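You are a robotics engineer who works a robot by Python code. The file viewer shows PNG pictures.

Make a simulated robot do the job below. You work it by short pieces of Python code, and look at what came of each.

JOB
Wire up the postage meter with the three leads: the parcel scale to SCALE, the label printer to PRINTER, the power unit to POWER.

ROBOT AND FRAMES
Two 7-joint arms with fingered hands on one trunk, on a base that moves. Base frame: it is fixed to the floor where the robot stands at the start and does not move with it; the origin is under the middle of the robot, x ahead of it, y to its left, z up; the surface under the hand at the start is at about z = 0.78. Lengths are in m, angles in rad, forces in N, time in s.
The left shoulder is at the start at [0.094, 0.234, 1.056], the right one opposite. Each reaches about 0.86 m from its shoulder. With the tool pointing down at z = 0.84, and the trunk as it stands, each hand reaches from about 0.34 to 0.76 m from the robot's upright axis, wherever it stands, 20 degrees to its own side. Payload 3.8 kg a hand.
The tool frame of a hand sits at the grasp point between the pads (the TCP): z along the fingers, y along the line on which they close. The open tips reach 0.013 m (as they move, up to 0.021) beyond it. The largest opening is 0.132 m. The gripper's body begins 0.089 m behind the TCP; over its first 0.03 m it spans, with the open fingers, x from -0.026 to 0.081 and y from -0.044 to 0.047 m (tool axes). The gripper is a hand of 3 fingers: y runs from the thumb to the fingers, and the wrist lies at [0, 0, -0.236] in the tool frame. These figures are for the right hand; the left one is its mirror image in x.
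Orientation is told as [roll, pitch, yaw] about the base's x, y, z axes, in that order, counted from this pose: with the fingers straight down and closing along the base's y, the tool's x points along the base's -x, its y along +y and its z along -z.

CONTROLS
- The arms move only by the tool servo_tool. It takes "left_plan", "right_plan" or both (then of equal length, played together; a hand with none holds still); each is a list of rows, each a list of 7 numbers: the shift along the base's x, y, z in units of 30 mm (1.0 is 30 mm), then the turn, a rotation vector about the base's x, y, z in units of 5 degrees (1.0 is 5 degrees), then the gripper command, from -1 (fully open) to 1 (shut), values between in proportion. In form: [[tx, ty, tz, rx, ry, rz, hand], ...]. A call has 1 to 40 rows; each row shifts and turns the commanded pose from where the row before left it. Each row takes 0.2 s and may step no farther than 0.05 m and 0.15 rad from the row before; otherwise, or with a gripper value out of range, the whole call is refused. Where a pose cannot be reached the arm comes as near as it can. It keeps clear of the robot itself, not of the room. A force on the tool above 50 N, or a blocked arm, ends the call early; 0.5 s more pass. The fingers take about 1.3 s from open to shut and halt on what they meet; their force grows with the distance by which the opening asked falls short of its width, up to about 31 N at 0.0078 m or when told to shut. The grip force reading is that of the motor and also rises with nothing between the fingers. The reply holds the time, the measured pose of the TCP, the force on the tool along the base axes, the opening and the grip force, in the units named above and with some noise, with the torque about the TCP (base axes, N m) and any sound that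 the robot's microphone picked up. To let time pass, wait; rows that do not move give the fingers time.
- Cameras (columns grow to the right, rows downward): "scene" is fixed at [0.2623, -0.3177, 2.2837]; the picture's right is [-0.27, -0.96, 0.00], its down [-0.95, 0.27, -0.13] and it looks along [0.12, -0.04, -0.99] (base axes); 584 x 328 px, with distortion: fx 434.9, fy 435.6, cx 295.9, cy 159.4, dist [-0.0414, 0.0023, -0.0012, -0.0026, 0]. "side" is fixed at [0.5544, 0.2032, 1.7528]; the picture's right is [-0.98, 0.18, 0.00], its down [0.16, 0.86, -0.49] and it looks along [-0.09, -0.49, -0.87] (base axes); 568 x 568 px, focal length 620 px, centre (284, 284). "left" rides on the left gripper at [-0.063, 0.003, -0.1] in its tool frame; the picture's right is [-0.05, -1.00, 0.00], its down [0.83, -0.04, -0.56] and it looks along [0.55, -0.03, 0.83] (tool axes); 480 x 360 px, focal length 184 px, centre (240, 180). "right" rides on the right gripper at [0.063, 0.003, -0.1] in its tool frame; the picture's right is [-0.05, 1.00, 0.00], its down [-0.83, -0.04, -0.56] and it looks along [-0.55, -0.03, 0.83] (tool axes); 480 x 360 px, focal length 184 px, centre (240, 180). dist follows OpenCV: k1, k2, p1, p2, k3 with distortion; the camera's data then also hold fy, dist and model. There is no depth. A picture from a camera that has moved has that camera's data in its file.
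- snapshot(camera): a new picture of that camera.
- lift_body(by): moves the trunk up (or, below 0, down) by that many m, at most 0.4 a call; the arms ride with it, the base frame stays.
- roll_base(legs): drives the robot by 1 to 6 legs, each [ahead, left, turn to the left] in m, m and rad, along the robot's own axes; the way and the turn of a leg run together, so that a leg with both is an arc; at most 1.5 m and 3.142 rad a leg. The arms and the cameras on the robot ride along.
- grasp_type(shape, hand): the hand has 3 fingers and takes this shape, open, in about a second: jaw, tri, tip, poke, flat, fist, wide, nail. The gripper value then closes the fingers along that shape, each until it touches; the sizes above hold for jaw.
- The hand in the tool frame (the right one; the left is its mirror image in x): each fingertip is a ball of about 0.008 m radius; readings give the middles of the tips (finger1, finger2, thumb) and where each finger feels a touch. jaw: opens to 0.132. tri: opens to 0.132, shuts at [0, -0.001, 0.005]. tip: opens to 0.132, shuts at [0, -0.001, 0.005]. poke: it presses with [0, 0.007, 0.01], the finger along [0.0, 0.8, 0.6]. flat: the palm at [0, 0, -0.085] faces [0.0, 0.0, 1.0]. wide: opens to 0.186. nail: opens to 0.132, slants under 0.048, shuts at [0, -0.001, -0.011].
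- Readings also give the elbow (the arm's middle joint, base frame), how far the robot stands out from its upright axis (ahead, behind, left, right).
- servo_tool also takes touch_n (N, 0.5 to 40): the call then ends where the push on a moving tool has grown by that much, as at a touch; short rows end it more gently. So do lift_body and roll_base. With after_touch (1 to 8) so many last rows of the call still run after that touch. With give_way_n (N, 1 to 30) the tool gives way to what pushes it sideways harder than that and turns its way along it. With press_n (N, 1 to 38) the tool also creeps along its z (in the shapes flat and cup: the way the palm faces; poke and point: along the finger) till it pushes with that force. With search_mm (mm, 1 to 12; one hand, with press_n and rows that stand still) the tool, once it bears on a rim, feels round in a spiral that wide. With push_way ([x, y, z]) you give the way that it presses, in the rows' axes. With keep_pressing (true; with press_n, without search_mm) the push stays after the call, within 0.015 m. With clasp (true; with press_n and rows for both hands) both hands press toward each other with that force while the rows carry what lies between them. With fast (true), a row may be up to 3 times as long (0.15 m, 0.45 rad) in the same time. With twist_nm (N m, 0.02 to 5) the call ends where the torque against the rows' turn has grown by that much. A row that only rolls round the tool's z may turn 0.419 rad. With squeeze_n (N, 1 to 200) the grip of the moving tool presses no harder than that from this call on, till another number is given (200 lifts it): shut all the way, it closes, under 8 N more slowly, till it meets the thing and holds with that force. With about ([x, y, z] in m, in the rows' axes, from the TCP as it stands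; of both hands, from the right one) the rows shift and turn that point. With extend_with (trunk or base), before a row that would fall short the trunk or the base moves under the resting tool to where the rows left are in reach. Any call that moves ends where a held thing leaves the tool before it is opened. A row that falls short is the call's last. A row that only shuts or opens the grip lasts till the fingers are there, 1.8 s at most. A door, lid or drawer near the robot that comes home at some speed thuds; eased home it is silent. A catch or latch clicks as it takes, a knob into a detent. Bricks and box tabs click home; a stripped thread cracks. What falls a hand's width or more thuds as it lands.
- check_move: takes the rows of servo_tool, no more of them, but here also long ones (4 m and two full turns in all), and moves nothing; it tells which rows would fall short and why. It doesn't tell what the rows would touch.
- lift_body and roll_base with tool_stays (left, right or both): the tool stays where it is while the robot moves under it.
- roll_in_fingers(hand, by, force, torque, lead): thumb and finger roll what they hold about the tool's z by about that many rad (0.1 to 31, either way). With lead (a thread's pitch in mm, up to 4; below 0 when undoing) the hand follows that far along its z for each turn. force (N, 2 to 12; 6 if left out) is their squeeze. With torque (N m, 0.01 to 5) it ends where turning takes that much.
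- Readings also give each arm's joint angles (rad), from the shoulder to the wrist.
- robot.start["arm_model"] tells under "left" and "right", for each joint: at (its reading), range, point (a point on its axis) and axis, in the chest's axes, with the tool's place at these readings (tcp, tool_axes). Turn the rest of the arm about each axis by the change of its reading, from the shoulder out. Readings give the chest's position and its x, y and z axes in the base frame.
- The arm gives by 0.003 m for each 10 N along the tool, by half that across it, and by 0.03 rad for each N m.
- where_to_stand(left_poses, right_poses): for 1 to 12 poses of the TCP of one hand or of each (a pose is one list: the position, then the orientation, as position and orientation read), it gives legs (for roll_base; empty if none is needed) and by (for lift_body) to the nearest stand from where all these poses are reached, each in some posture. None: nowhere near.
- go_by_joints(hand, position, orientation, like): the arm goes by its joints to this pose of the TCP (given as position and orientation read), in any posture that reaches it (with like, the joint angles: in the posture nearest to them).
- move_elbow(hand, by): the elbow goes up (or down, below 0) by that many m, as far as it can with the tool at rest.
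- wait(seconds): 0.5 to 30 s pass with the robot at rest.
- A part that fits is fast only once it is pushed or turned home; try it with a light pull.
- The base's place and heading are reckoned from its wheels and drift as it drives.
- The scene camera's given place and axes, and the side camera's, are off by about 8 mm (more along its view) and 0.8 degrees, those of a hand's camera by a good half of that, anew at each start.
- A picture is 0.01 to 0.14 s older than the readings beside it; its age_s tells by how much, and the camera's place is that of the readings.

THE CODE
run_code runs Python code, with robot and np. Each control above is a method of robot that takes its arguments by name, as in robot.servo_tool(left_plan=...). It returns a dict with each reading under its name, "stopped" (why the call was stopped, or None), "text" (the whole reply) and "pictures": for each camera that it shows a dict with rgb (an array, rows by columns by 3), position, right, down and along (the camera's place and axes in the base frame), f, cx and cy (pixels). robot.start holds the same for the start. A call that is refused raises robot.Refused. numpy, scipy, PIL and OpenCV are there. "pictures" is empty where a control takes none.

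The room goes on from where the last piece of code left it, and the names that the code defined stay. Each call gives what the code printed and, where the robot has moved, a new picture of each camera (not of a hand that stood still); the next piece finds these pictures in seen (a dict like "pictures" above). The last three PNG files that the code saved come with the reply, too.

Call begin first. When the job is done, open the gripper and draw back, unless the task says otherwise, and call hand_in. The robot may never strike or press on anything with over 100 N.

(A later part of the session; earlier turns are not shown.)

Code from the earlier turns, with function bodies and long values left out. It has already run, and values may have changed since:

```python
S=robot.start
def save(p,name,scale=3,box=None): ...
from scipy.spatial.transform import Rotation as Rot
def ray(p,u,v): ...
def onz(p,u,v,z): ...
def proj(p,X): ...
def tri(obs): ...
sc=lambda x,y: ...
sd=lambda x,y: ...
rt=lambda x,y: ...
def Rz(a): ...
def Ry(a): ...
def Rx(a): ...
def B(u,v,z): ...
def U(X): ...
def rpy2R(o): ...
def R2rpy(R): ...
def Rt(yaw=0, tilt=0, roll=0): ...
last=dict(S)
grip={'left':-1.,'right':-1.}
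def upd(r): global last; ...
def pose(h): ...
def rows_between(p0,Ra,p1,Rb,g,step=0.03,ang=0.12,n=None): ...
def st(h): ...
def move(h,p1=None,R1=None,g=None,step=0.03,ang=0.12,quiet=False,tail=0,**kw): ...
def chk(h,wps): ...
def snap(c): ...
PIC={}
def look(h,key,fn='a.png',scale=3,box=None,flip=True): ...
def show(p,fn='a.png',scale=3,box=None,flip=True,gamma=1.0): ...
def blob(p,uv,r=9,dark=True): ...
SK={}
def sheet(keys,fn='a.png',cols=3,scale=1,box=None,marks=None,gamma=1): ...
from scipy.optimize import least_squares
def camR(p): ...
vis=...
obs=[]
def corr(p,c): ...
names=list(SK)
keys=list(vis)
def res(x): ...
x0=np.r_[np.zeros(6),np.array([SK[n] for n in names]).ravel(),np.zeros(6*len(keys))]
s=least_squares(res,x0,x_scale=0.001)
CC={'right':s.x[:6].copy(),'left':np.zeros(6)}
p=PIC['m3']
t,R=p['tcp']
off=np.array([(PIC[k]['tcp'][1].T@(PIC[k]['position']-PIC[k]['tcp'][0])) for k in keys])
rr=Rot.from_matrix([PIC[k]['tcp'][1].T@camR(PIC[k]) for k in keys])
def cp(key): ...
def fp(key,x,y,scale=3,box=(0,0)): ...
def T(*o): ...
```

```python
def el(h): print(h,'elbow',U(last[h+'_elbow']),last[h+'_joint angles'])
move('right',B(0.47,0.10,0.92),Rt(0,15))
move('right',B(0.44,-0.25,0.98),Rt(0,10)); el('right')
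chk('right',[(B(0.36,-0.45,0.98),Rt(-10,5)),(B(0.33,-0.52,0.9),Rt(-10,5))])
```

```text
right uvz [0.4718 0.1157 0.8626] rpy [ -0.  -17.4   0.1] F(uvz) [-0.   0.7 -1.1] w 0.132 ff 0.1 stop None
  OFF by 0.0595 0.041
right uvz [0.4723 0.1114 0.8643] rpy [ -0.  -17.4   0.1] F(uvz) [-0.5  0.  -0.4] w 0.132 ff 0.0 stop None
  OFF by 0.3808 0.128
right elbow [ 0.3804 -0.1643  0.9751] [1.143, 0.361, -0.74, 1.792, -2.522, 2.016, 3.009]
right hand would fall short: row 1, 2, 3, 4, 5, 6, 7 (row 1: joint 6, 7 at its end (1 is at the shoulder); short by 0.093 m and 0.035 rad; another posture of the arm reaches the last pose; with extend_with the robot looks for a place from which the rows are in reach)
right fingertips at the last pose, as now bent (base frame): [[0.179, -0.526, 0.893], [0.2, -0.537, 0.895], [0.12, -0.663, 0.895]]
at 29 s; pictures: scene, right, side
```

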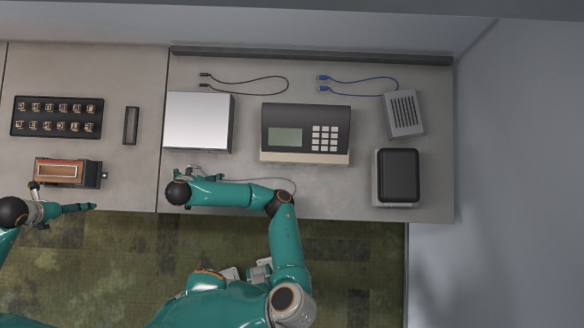

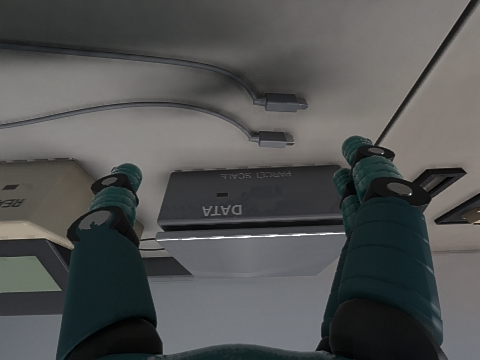

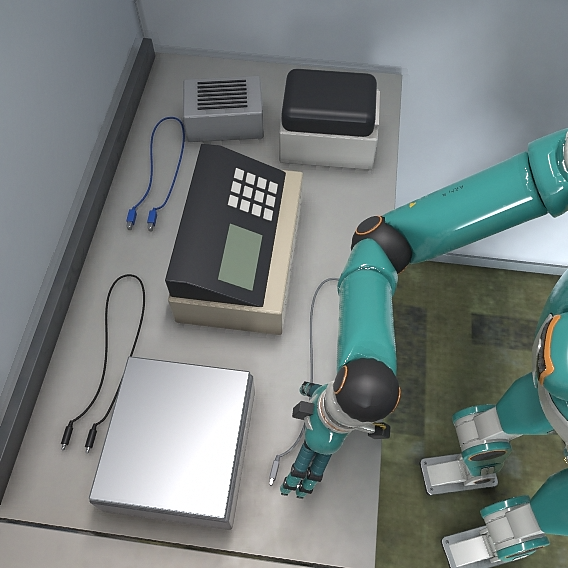

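```python
AM=S['arm_model']
def chest(): return np.array(last['chest position']),np.array(last['chest axes']).T
def fk(h,q,ch=None,full=False):
    m=AM[h]; c,C=ch if ch is not None else chest()
    R=np.eye(3); t=np.zeros(3); pts=[]; axs=[]
    for i in range(7):
        a=np.array(m['axis'][i]); a=a/np.linalg.norm(a); p=np.array(m['point'][i])
        pts.append(c+C@(R@p+t)); axs.append(C@R@a)
        th=q[i]-m['at'][i]; K=np.array([[0,-a[2],a[1]],[a[2],0,-a[0]],[-a[1],a[0],0]])
        Ri=np.eye(3)+np.sin(th)*K+(1-np.cos(th))*K@K
        t=t+R@(p-Ri@p); R=R@Ri
    X=c+C@(R@np.array(m['tcp'])+t); Rr=C@R@np.array(m['tool_axes']).T
    return (X,Rr,np.array(pts),np.array(axs)) if full else (X,Rr)
for h in('left','right'):
    X,R,pts,_=fk(h,last[h+'_joint angles'],full=True); p,Rm=pose(h)
    print(X-p,Rot.from_matrix(R@Rm.T).as_rotvec(),pts[3]-last[h+'_elbow'])
LIM=np.array(AM['right']['range'])
def ik(h,p,R,q0,ch=None,it=80,center=0.0):
    q=np.array(q0,float); mid=LIM.mean(1); half=(LIM[:,1]-LIM[:,0])/2
    for i in range(it):
        X,Rr,pts,axs=fk(h,q,ch,True)
        e=np.r_[p-X,0.3*Rot.from_matrix(R@Rr.T).as_rotvec()]
        J=np.vstack([np.cross(axs,X-pts).T,0.3*axs.T])
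        Ji=J.T@np.linalg.inv(J@J.T+1e-4*np.eye(6))
        dq=Ji@e
        if center and i<it-15: dq+=(np.eye(7)-Ji@J)@(-center*((q-mid)/half)**5)
        dq*=min(1,0.3/(np.abs(dq).max()+1e-9))
        q=np.clip(q+dq,LIM[:,0],LIM[:,1])
        if not center and np.linalg.norm(e)<2e-4: break
    X,Rr,pts,_=fk(h,q,ch,True)
    return q,np.linalg.norm(np.r_[p-X,0.3*Rot.from_matrix(R@Rr.T).as_rotvec()]),pts
def marg(q): return np.minimum(q-LIM[:,0],LIM[:,1]-q)
rng=np.random.default_rng(0)
def sols(h,p,R,ch=None,n=25,verbose=True):
    out=[]
    for i in range(n):
        q,e,pts=ik(h,p,R,rng.uniform(LIM[:,0],LIM[:,1]),ch,center=0.3)
        if e<0.002 and not any(np.abs(q-o[0]).max()<0.35 for o in out): out.append((q,pts))
    out.sort(key=lambda o:-marg(o[0]).min())
    if verbose:
        for q,pts in out[:6]: print('  ',q.round(2),'margin',marg(q).min().round(2),'elbow',U(pts[3]).round(2))
    return out
print('shoulder',U(fk('right',last['right_joint angles'],full=True)[2][1]), chest()[0])
for n,p,R in [('now',*pose('right')),('meter',B(0.49,-0.27,0.82),Rt(0,15)),('printer',B(0.36,-0.55,0.82),Rt(0,10)),('greyplug',B(0.5,0.14,0.79),Rt(90,15))]:
    print(n); sols('right',p,R)
```

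```text
[ 0.002   0.0011 -0.0003] [-0.0002  0.0016 -0.0002] [-0.0014 -0.0008  0.0003]
[0.0002 0.0004 0.0002] [ 0.0001 -0.0006 -0.001 ] [ 0.0025  0.001  -0.0028]
shoulder [ 0.1209 -0.2125  1.1564] [ 0.0091 -0.0001  1.1555]
now
   [ 1.79  0.67 -1.58  1.81  1.26 -1.36  0.33] margin 0.65 elbow [ 0.45 -0.17  1.18]
   [ 2.    0.64 -1.83  1.81 -1.76  1.15 -2.75] margin 0.25 elbow [ 0.44 -0.15  1.23]
meter
   [ 0.19  1.3  -0.11  2.17 -2.12  1.43  2.56] margin 0.34 elbow [ 0.24 -0.5   1.06]
   [ 0.67  1.7  -0.84  2.2   1.13 -1.02 -0.35] margin 0.31 elbow [ 0.28 -0.49  1.18]
   [ 1.09  1.75 -1.32  2.21  1.12 -0.93 -0.29] margin 0.3 elbow [ 0.29 -0.48  1.21]
   [-0.77  2.31  0.35  2.1   1.21 -0.54 -0.1 ] margin 0.25 elbow [ 0.32 -0.41  1.29]
   [ 1.82 -0.18  2.16  2.2   2.16  1.36  0.11] margin 0.22 elbow [0.35 0.01 1.11]
   [ 1.   -0.28  1.22  2.21  2.53  1.96  0.68] margin 0.05 elbow [ 0.27 -0.06  0.91]
printer
   [-0.62  0.93  0.83  1.9   1.24 -1.43 -1.57] margin 0.53 elbow [ 0.02 -0.52  1.05]
   [-0.66  0.96  0.82  1.89 -1.87  1.38  1.59] margin 0.49 elbow [ 0.02 -0.53  1.07]
   [ 1.63  0.82  2.25  1.9   1.87  1.37 -0.57] margin 0.31 elbow [ 0.44 -0.29  1.14]
   [ 1.13  2.26 -1.97  1.92  2.06 -0.39 -1.74] margin 0.3 elbow [ 0.15 -0.5   1.3 ]
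   [ 1.72  0.9   2.3   1.9  -1.34 -1.25  2.54] margin 0.27 elbow [ 0.43 -0.3   1.17]
   [ 2.44  1.4   2.33  1.86  1.29  0.5  -0.57] margin 0.23 elbow [ 0.33 -0.41  1.32]
greyplug
   [ 1.55  0.69 -1.47  1.49 -1.68  1.02  1.46] margin 0.98 elbow [ 0.44 -0.2   1.11]
   [ 1.48  0.67 -1.36  1.49  1.4  -1.1  -1.7 ] margin 0.91 elbow [ 0.44 -0.21  1.09]
at 29 s; pictures: none, as the robot has not moved
```

```python
r=upd(robot.move_elbow(hand='right',by=0.15)); st('right'); el('right')
chk('right',[(B(0.47,0.08,0.95),Rt(20,5)),(B(0.44,-0.25,0.98),Rt(10,5))])
```

```text
right uvz [0.4724 0.1115 0.8641] rpy [ -0.  -17.4   0.1] F(uvz) [-0.1 -0.8 -0.3] w 0.132 ff 0.0 stop None
right elbow [ 0.3804 -0.1643  0.9751] [1.143, 0.361, -0.74, 1.792, -2.522, 2.016, 3.009]
every row is in reach
right fingertips at the last pose, as now bent (base frame): [[0.341, -0.299, 0.973], [0.365, -0.302, 0.975], [0.332, -0.448, 0.975]]
at 29 s; pictures: scene, side
```

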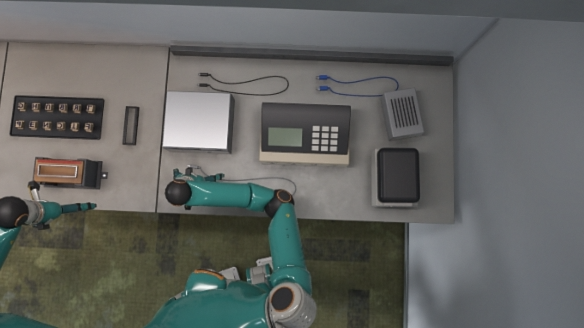

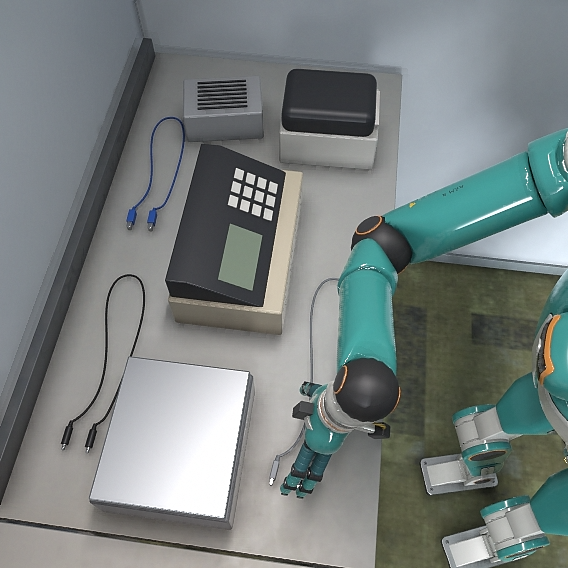

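```python
move('right',B(0.47,0.08,0.95),Rt(20,5)); el('right')
move('right',B(0.44,-0.25,0.98),Rt(10,5)); el('right')
chk('right',[(B(0.36,-0.45,0.98),Rt(-10,5)),(B(0.33,-0.52,0.9),Rt(-10,5))])
```

```text
right uvz [0.4711 0.0799 0.9515] rpy [ 0.3 -4.8 20. ] F(uvz) [-0.7 -0.3  0.3] w 0.132 ff 0.0 stop None
right elbow [ 0.4298 -0.1975  1.0604] [1.36, 0.586, -0.696, 1.785, -1.951, 2.014, 2.775]
right uvz [ 0.4389 -0.2476  0.9797] rpy [ 0.1 -5.4 10.3] F(uvz) [1.3 0.3 0.7] w 0.132 ff 0.1 stop None
right elbow [ 0.2431 -0.4872  1.2711] [0.888, 1.979, -0.597, 2.297, -1.333, 1.286, 2.435]
every row is in reach
right fingertips at the last pose, as now bent (base frame): [[0.178, -0.528, 0.892], [0.199, -0.539, 0.894], [0.118, -0.665, 0.895]]
at 33 s; pictures: scene, right, side
```

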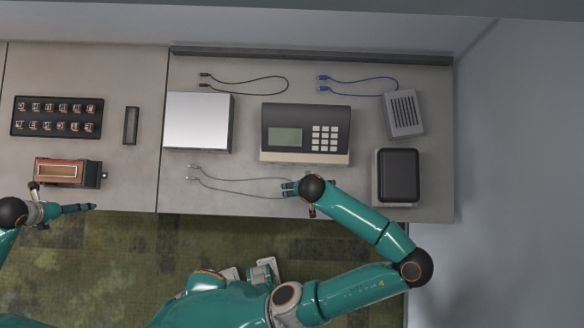

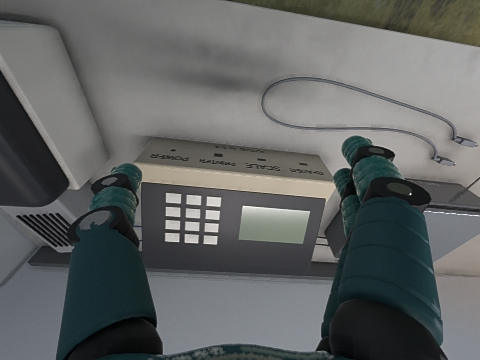

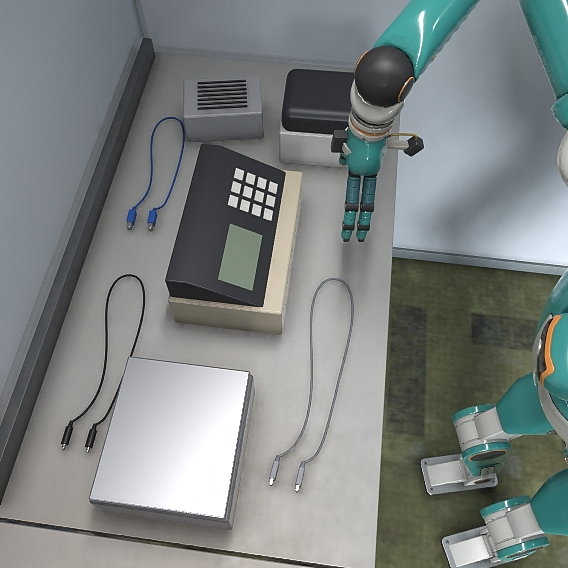

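```python
move('right',B(0.34,-0.42,0.98),Rt(0,5)); el('right')
move('right',B(0.31,-0.50,0.92),Rt(0,15)); el('right'); look('right','p0','a.png',2)
if U(last['right_elbow'])[1]>-0.62:
    move('right',B(0.32,-0.55,0.85),Rt(0,25)); el('right'); look('right','p1','b.png',3)
```

```text
right uvz [ 0.3489 -0.4074  0.977 ] rpy [-0.2 -4.8  0.6] F(uvz) [ 0.3 -0.7 -0.3] w 0.132 ff 0.0 stop None
  OFF by 0.0157 0.011
right elbow [ 0.0546 -0.4949  1.2943] [1.517, 2.564, -1.524, 2.365, -1.307, 1.18, 1.983]
right uvz [ 0.3478 -0.4089  0.9766] rpy [-0.2 -4.8  0.6] F(uvz) [-0.5 -0.2  0.1] w 0.132 ff 0.0 stop None
  OFF by 0.1137 0.178
right elbow [ 0.0541 -0.4997  1.2879] [1.573, 2.56, -1.559, 2.363, -1.33, 1.211, 1.991]
right uvz [ 0.3489 -0.4106  0.9737] rpy [-0.2 -4.8  0.6] F(uvz) [-0.1 -0.8 -0.5] w 0.132 ff 0.1 stop None
  OFF by 0.1886 0.352
right elbow [ 0.0552 -0.4956  1.2962] [1.513, 2.562, -1.534, 2.361, -1.314, 1.171, 1.979]
at 36 s; pictures: scene, right, side, a.png, b.png
```

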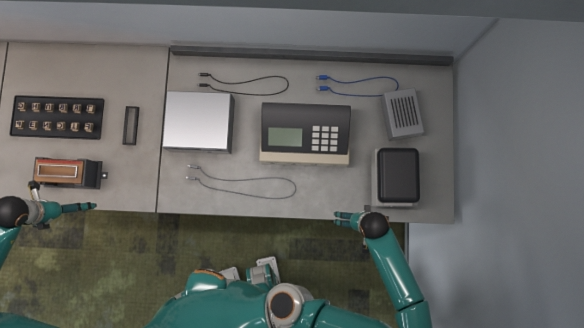

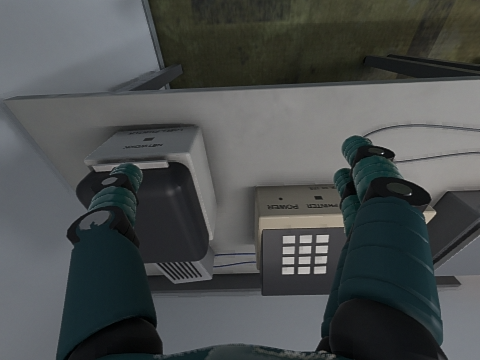

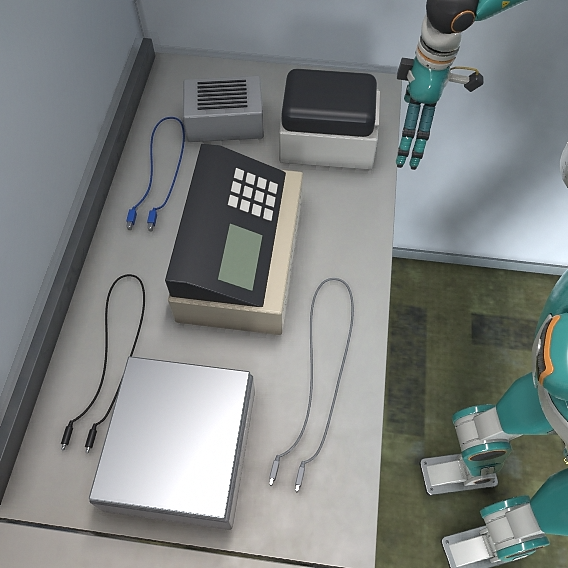

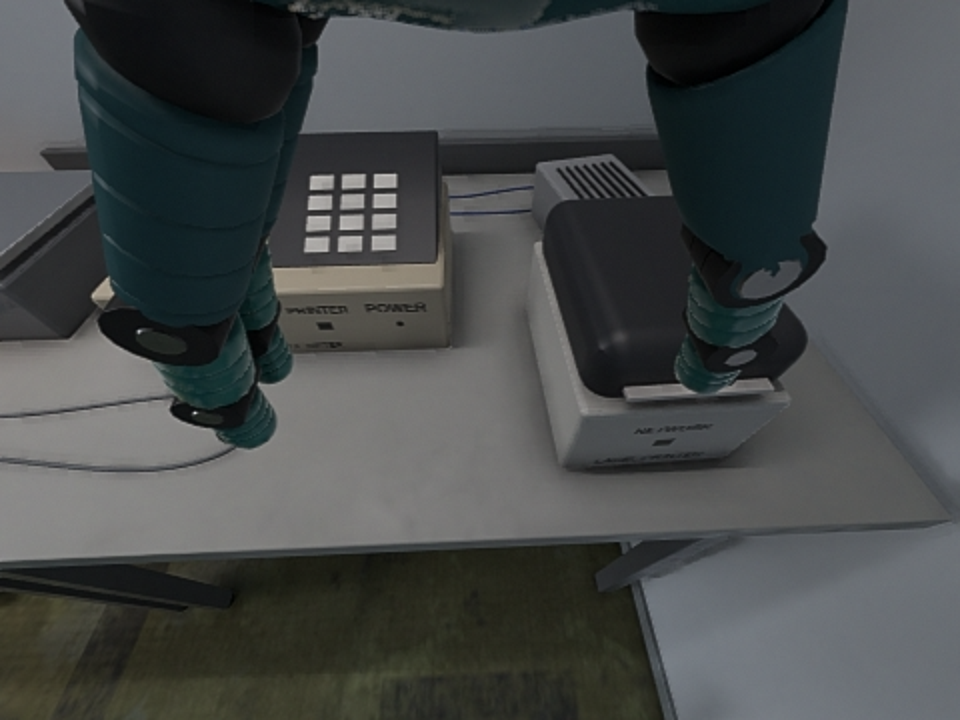

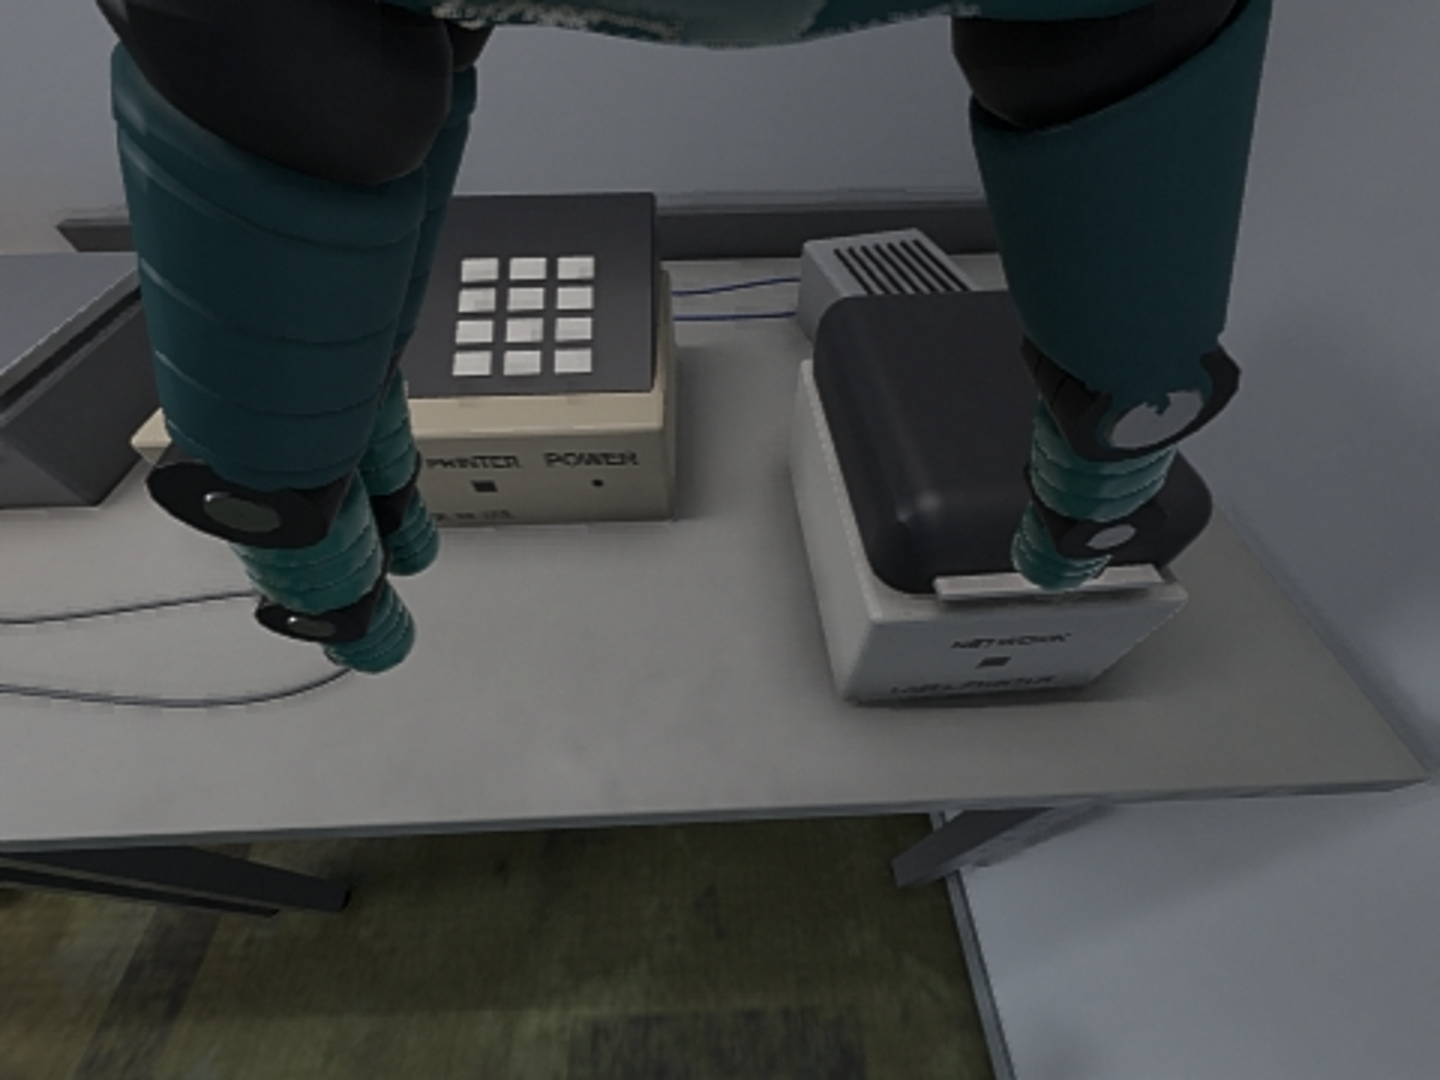

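```python
class Miss(Exception): pass
def mv(h,p1=None,R1=None,**kw):
    p0,Ra=pose(h)
    if p1 is None:p1=p0
    if R1 is None:R1=Ra
    r=move(h,p1,R1,**kw); p,R=pose(h)
    if np.linalg.norm(p-p1)>0.008 or Rot.from_matrix(R@R1.T).magnitude()>0.06:
        el(h); print(r['text'][-400:]); raise Miss('missed')
    return r
r=upd(robot.move_elbow(hand='right',by=-0.15)); st('right'); el('right')
chk('right',[(B(0.32,-0.50,0.92),Rt(0,10)),(B(0.32,-0.55,0.85),Rt(0,22))])
```

```text
right uvz [ 0.3499 -0.4105  0.9743] rpy [-0.1 -4.8  0.6] F(uvz) [-0.2 -0.1 -0.5] w 0.132 ff 0.2 stop None
right elbow [ 0.0546 -0.5052  1.2708] [1.669, 2.555, -1.623, 2.36, -1.37, 1.262, 2.005]
right hand would fall short: row 1, 2, 3 (row 1: joint 2 at its end (1 is at the shoulder); short by 0.052 m and 0.035 rad; another posture of the arm reaches the last pose; with extend_with the robot looks for a place from which the rows are in reach)
right fingertips at the last pose, as now bent (base frame): [[0.147, -0.55, 0.843], [0.168, -0.556, 0.852], [0.111, -0.694, 0.849]]
at 37 s; pictures: scene, side
```

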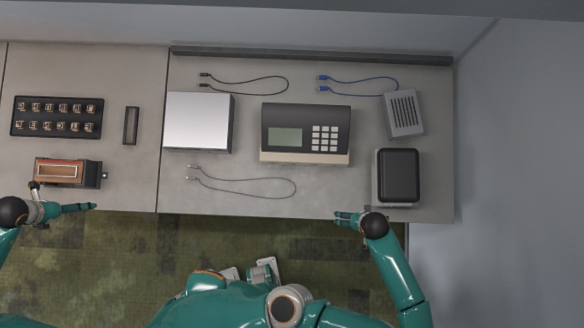

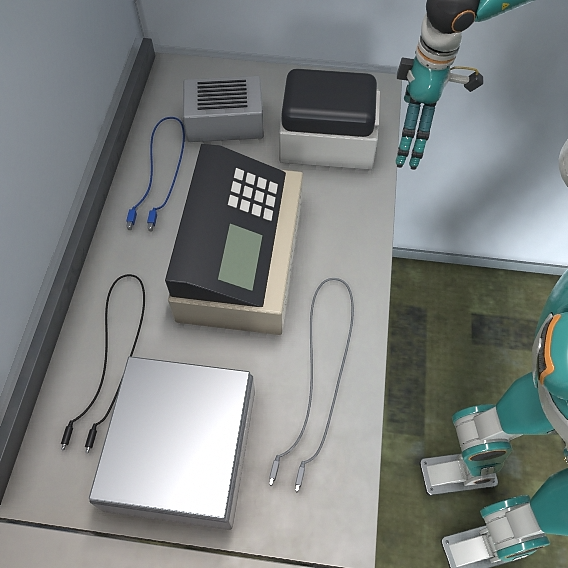

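```python
chk('right',[(B(0.48,-0.42,0.98),Rt(-10,0)),(B(0.62,-0.50,0.95),Rt(-45,0))])
mv('right',B(0.48,-0.42,0.98),Rt(-10,0)); el('right')
mv('right',B(0.61,-0.48,0.95),Rt(-45,0)); el('right'); look('right','w0','a.png',3)
```

```text
every row is in reach
right fingertips at the last pose, as now bent (base frame): [[0.494, -0.624, 0.947], [0.505, -0.645, 0.947], [0.366, -0.702, 0.948]]
right uvz [ 0.4784 -0.4222  0.9827] rpy [ -0.1  -0.1 -10.2] F(uvz) [-0.1 -0.   0.3] w 0.132 ff 0.1 stop None
  OFF by 0.0039 0.004
right elbow [ 0.1963 -0.5043  1.2653] [1.634, 2.11, -1.545, 1.862, -1.283, 1.377, 2.14]
right uvz [ 0.611  -0.4785  0.9489] rpy [ -0.2   0.3 -45.1] F(uvz) [-0.3  0.7  0.1] w 0.132 ff 0.1 stop None
right elbow [ 0.3175 -0.461   1.2304] [1.546, 1.693, -1.557, 1.105, -1.208, 1.396, 2.389]
at 40 s; pictures: scene, right, side, a.png
```

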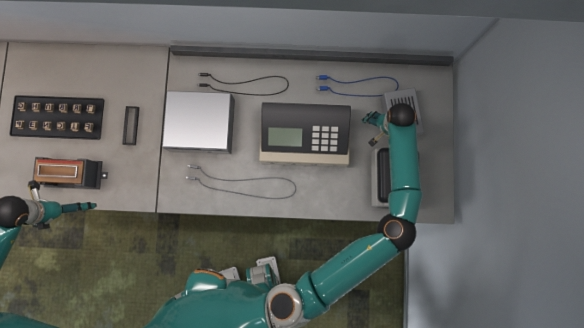

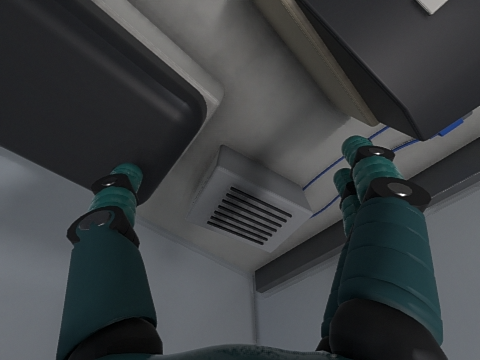

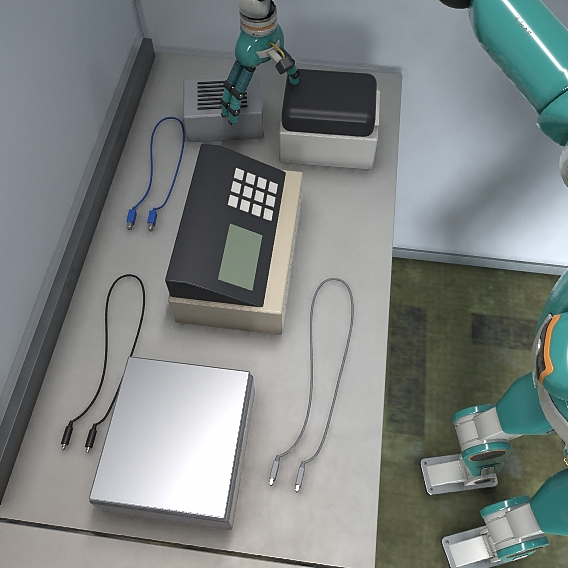

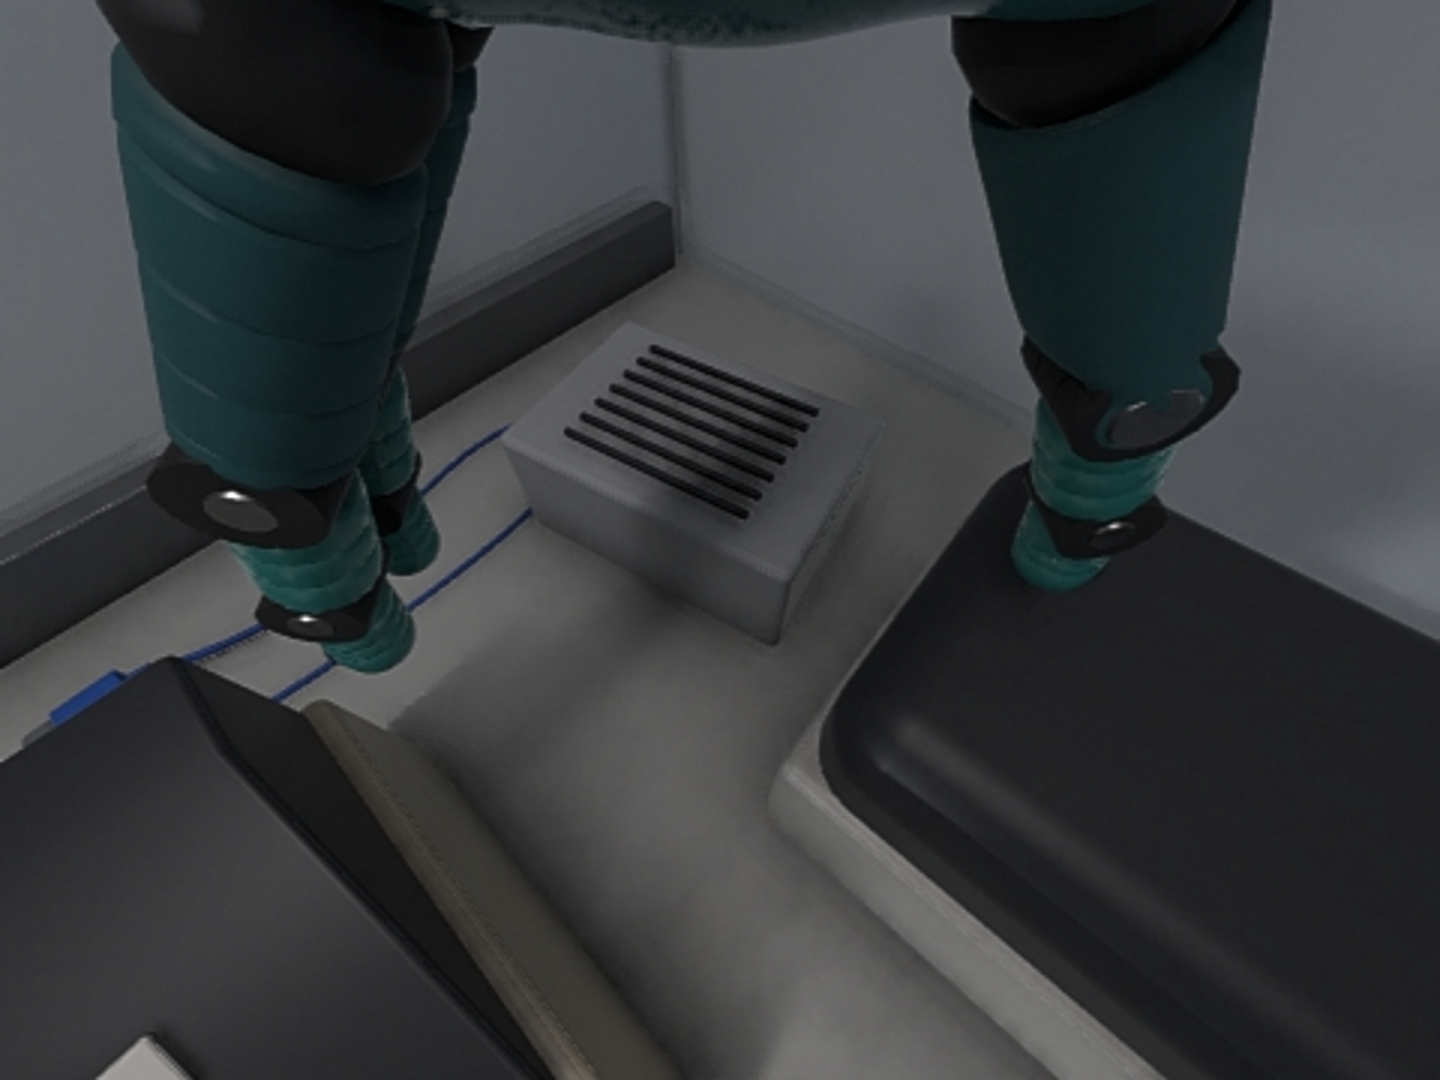

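```python
mv('right',B(0.62,-0.56,0.95),Rt(0,0)); el('right'); look('right','w1','a.png',3)
mv('right',B(0.55,-0.46,0.94),Rt(-45,0)); el('right'); look('right','w2','b.png',3)
show(PIC['w2'],'b.png',3,gamma=0.7);show(PIC['w1'],'a.png',3,gamma=0.7)
```

```text
right uvz [ 0.6185 -0.5594  0.9517] rpy [ 0.3 -0.3  0.3] F(uvz) [-0.4 -0.3  0.4] w 0.132 ff 0.0 stop None
right elbow [ 0.3431 -0.4416  1.2061] [1.491, 1.574, -1.574, 0.632, -1.114, 1.466, 1.241]
right uvz [ 0.5511 -0.4614  0.9394] rpy [ -0.1  -0.3 -45.2] F(uvz) [-0.6  0.2  0.7] w 0.132 ff 0.0 stop None
right elbow [ 0.2597 -0.4922  1.2477] [1.518, 1.901, -1.562, 1.496, -1.243, 1.293, 2.559]
at 44 s; pictures: scene, right, side, b.png, a.png
```

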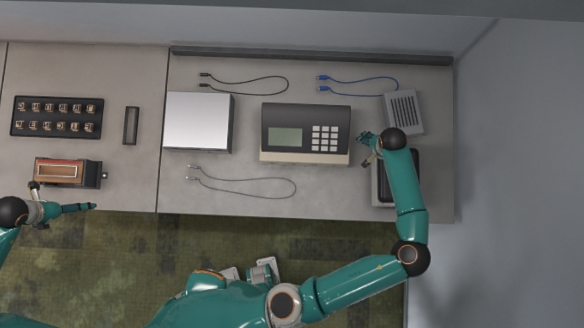

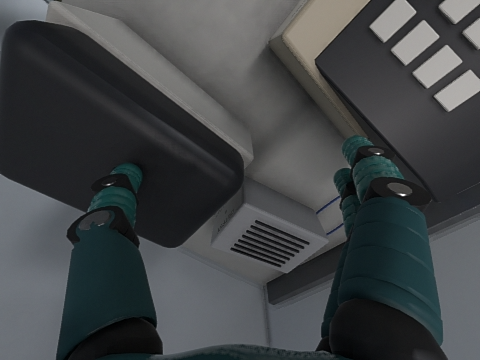

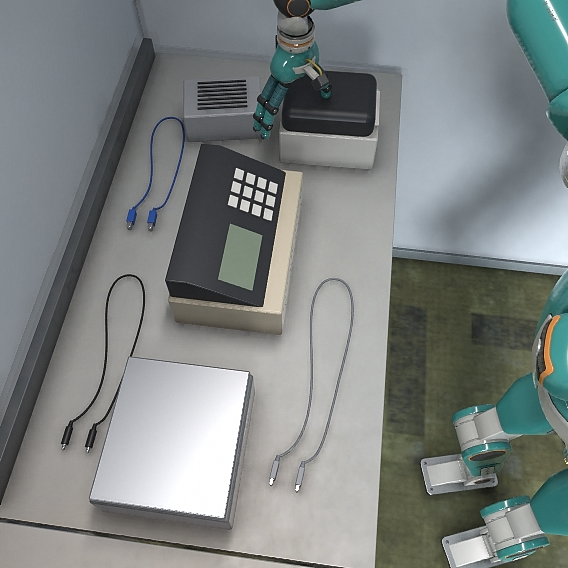

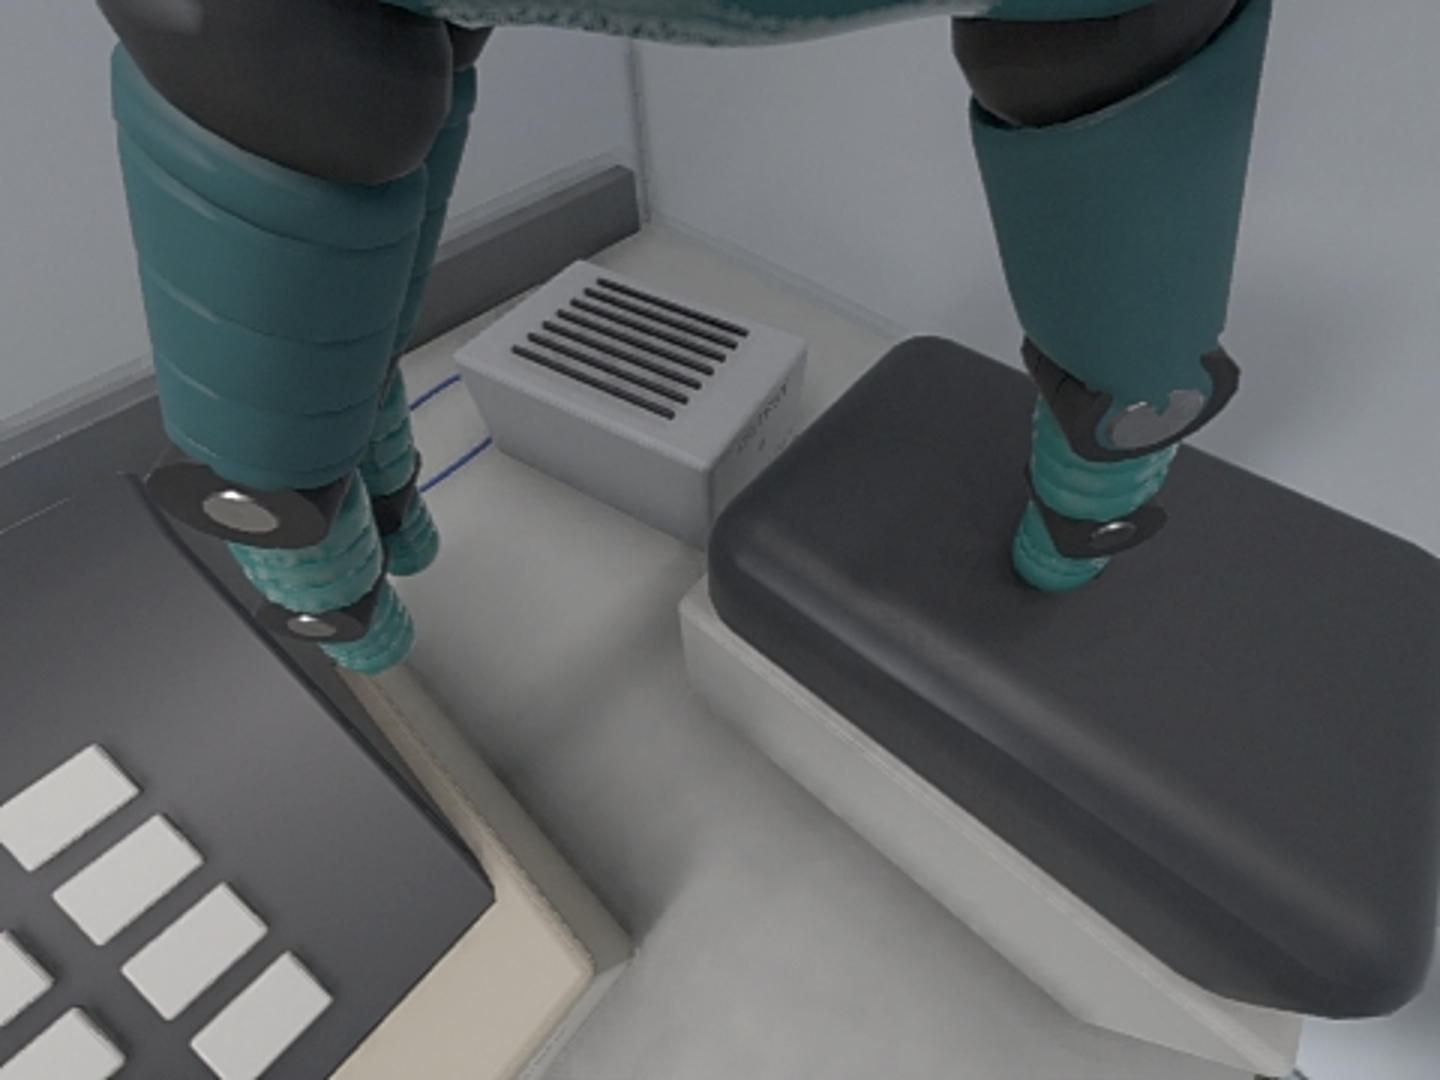

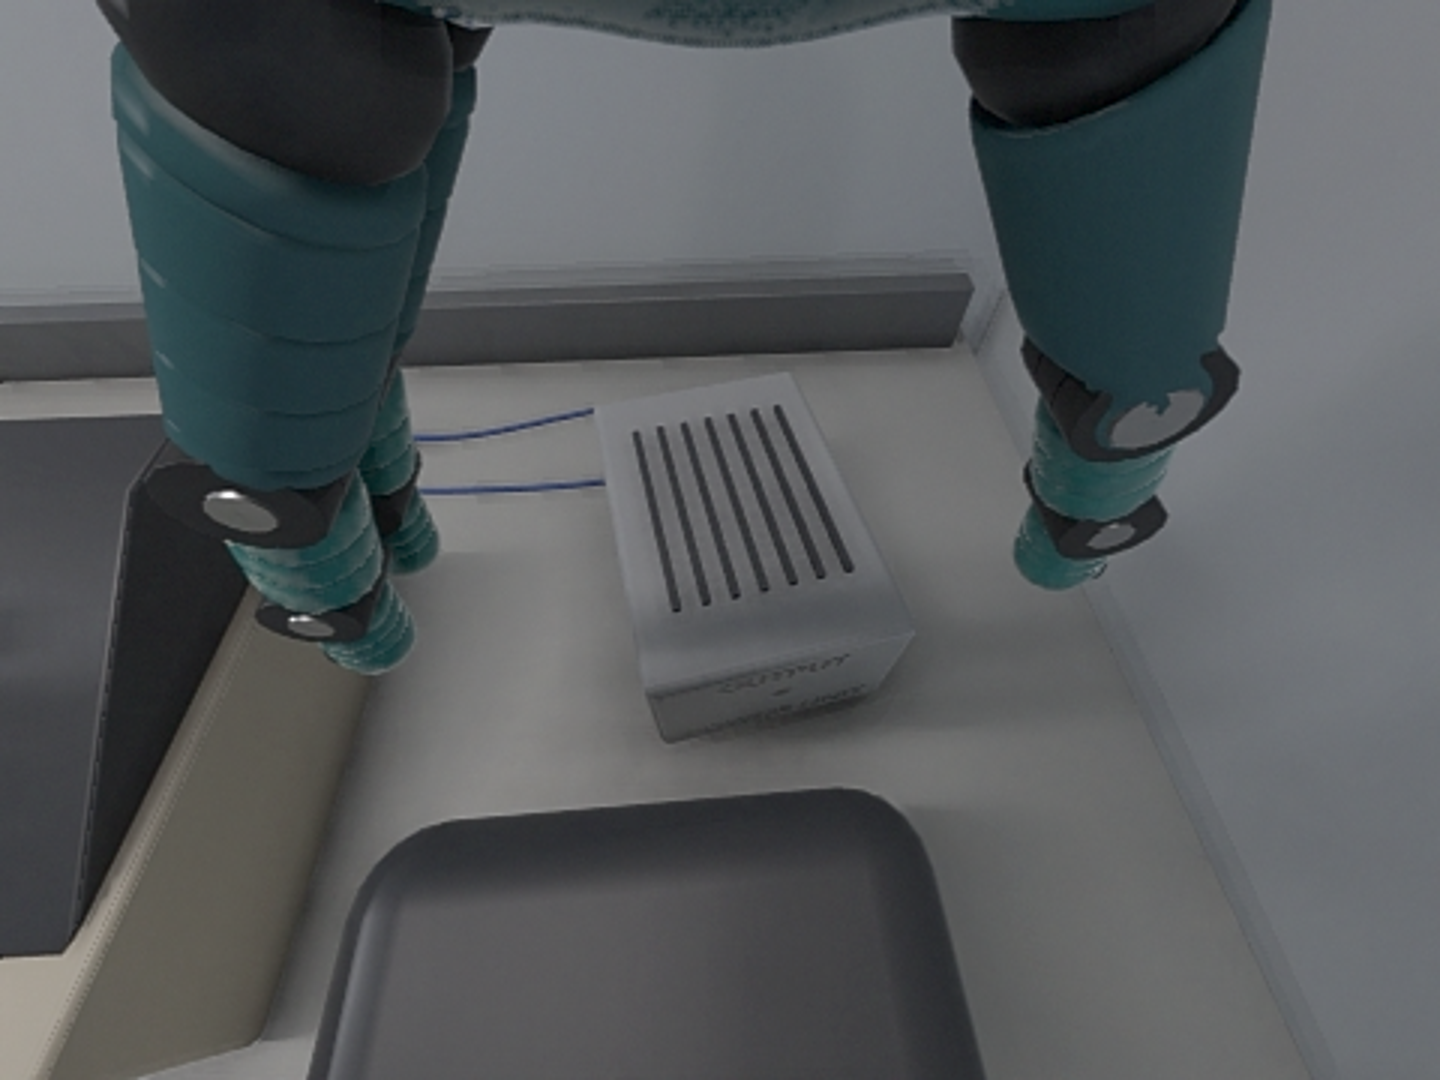

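```python
mv('right',B(0.55,-0.44,0.98),Rt(-30,0))
print('pwr top FL');PFL=T(('w0',787,581),('w1',646,694),('w2',709,469))
print('pwr top FR');PFR=T(('w0',884,423),('w1',914,633),('w2',807,343))
print('pwr top BL');PBL=T(('w0',502,441),('w1',594,409),('w2',455,358))
print('pwr top BR');PBR=T(('w0',629,322),('w1',790,372),('w2',581,260))
print('pwr bot FL');T(('w0',775,645),('w1',664,745))
print('socket');SK['OUT']=T(('w1',781,692),('w2',762,444))
print('prn body top BL');T(('w0',790,766),('w2',686,603),('p1',806,362))
print('prn body top FL');T(('w2',1290,1072),('p1',876,620))
print('prn bot BL',U(onz(*fp('w0',768,812),0.777)),U(onz(*fp('w2',690,690),0.777)))
print('prn bot FL',U(onz(*fp('p1',848,702),0.777)),'FR',U(onz(*fp('p1',1085,686),0.777)))
print('meter bot FR',U(onz(*fp('w2',632,958),0.777)),U(onz(*fp('w1',262,1040),0.777)))
print('rail',T(('w0',674,265),('w1',953,346),('w2',640,230)),T(('w0',660,201),('w1',968,274),('w2',623,165)))
for z in (0.89,0.90,0.91,0.92):
    print(z,'lid back edge',U(onz(*fp('w1',640,803),z)),U(onz(*fp('w0',910,600),z)),U(onz(*fp('w2',820,425),z)),U(onz(*fp('p1',920,292),z)))
print('desk edge',U(onz(*fp('p1',100,838),0.777)),U(onz(*fp('p1',1425,775),0.777)))
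```

```text
right uvz [ 0.5505 -0.4401  0.9796] rpy [ -0.1   0.  -29.5] F(uvz) [-0.   0.1 -0.4] w 0.132 ff 0.2 stop None
pwr top FL
[ 0.6213 -0.5295  0.8536] [0.0006, 0.0007, 0.0004]
pwr top FR
[ 0.642  -0.6323  0.8519] [0.0005, 0.0016, 0.0018]
pwr top BL
[ 0.7718 -0.498   0.8531] [0.0003, 0.0006, 0.0003]
pwr top BR
[ 0.7938 -0.6017  0.8538] [0.0003, 0.0005, 0.0003]
pwr bot FL
[ 0.6203 -0.5299  0.7858] [0.0013, 0.0013]
socket
[ 0.6304 -0.5819  0.822 ] [0.001, 0.001]
prn body top BL
[ 0.5769 -0.4708  0.868 ] [0.0003, 0.0005, 0.0002]
prn body top FL
[ 0.3931 -0.4759  0.8673] [0.0005, 0.0005]
prn bot BL [ 0.5758 -0.4695  0.777 ] [ 0.5796 -0.4685  0.777 ]
prn bot FL [ 0.3938 -0.48    0.777 ] FR [ 0.3976 -0.6133  0.777 ]
meter bot FR [ 0.5245 -0.379   0.777 ] [ 0.5215 -0.38    0.777 ]
[ 0.9117 -0.75    0.7765] [0.0011, 0.0011, 0.0004]
[ 0.9149 -0.7424  0.8318] [0.0005, 0.0004, 0.0007]
rail [ 0.6353 -0.995   0.7765] [ 0.6407 -0.9888  0.8318]
0.89 lid back edge [ 0.579  -0.5337  0.89  ] [ 0.5782 -0.5319  0.89  ] [ 0.583 -0.551  0.89 ] [ 0.6172 -0.5471  0.89  ]
0.9 lid back edge [ 0.5774 -0.535   0.9   ] [ 0.5776 -0.5255  0.9   ] [ 0.578  -0.5417  0.9   ] [ 0.5983 -0.5393  0.9   ]
0.91 lid back edge [ 0.5759 -0.5364  0.91  ] [ 0.577  -0.5192  0.91  ] [ 0.5731 -0.5324  0.91  ] [ 0.5795 -0.5315  0.91  ]
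0.92 lid back edge [ 0.5744 -0.5378  0.92  ] [ 0.5764 -0.5128  0.92  ] [ 0.5681 -0.5232  0.92  ] [ 0.5606 -0.5236  0.92  ]
desk edge [ 0.3418 -0.1131  0.777 ] [ 0.3444 -0.7623  0.777 ]
at 45 s; pictures: scene, right, side
```

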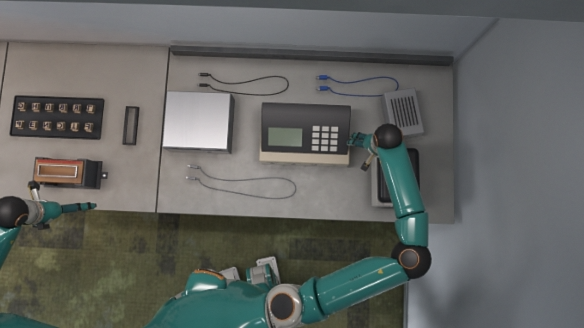

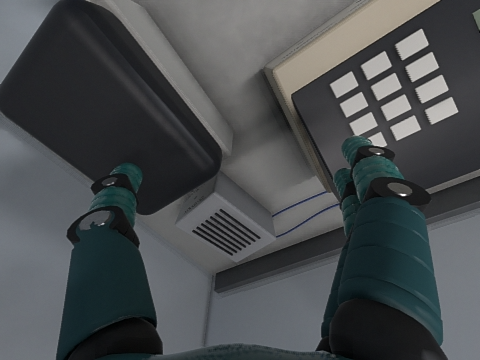

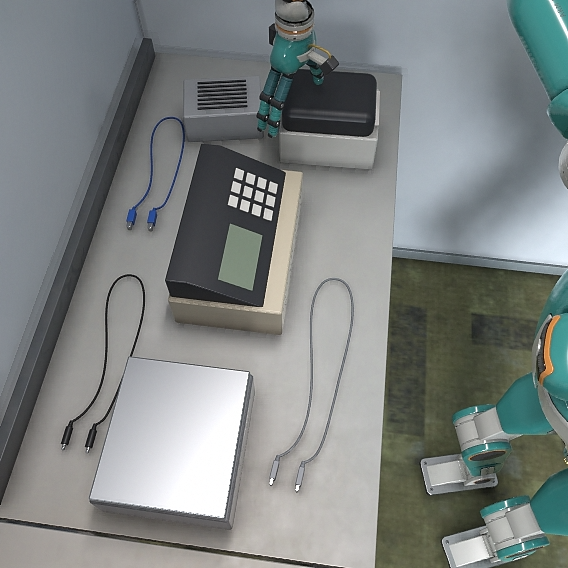

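```python
mv('right',B(0.48,-0.25,0.98),Rt(20,0)); el('right')
def setgrip(h,g,n=1,**kw):
    grip[h]=g
    r=upd(robot.servo_tool(**{h+'_plan':[[0,0,0,0,0,0,g]]*n},**kw)); return r
ks=[]
for shp in ['jaw','tri','tip','nail']:
    r=upd(robot.grasp_type(shape=shp,hand='right')); grip['right']=-1
    for g in [0.4,0.75,1.0]:
        r=setgrip('right',g,2)
        print(shp,g,r['right_gripper_width'],r['right_fingertips'],r['right_finger_force'])
        if g==0.75: look('right','sh_'+shp); ks.append('sh_'+shp); PIC['shs_'+shp]=snap('side')
sheet(ks,'a.png',2,1.5,gamma=0.7)
ims=[PIC['shs_'+s]['rgb'][80:280,270:440] for s in ['jaw','tri','tip','nail']]
save(np.hstack(ims),'b.png',2.2)
```

```text
right uvz [ 0.479  -0.2503  0.9811] rpy [ 0.1  0.2 19.8] F(uvz) [-0.5 -0.7 -0.8] w 0.132 ff 0.0 stop None
right elbow [ 0.2862 -0.4718  1.2525] [1.707, 1.813, -1.433, 2.087, -1.328, 1.422, 2.175]
jaw 0.4 0.0396 [[0.0116, 0.0279, 0.0054], [-0.0122, 0.0266, 0.005], [0.0, -0.0279, 0.0038]] 0.1
jaw 0.75 0.0174 [[0.0116, 0.0164, 0.0053], [-0.0121, 0.0161, 0.0043], [0.0008, -0.0172, 0.004]] 0.0
jaw 1.0 0.0 [[0.0119, 0.0018, 0.0027], [-0.0117, 0.0024, 0.0028], [0.0006, -0.0004, 0.0016]] 31.4
tri 0.4 0.0389 [[0.0118, 0.0267, 0.0049], [-0.0123, 0.0265, 0.0049], [0.0005, -0.0284, 0.0041]] 0.0
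tri 0.75 0.0152 [[0.0127, 0.0097, 0.0033], [-0.0113, 0.0093, 0.0032], [0.0004, -0.0098, 0.0014]] 0.0
tri 1.0 0.0001 [[0.0115, -0.0015, 0.0025], [-0.0116, -0.0017, 0.0036], [-0.0002, 0.0011, 0.0]] 30.9
tip 0.4 0.039 [[0.0117, 0.0276, 0.0053], [-0.0118, 0.0271, 0.0043], [-0.0001, -0.0276, 0.0042]] 0.1
tip 0.75 0.017 [[0.0124, 0.0158, 0.005], [-0.012, 0.0159, 0.005], [0.0001, -0.0173, 0.004]] 0.0
tip 1.0 0.0 [[0.012, 0.001, 0.002], [-0.0118, 0.0003, 0.0028], [-0.0003, 0.0022, 0.0002]] 30.8
nail 0.4 0.0401 [[0.0125, 0.0274, -0.011], [-0.0122, 0.0277, -0.0114], [-0.0006, -0.0292, -0.0115]] 0.1
nail 0.75 0.0148 [[0.012, 0.0156, -0.0109], [-0.012, 0.0166, -0.0109], [-0.0004, -0.0174, -0.0122]] 0.1
nail 1.0 0.0 [[0.0122, 0.0017, -0.0131], [-0.0122, 0.0007, -0.0126], [-0.0001, -0.0027, -0.0154]] 30.8
at 74 s; pictures: scene, right, side, a.png, b.png
```

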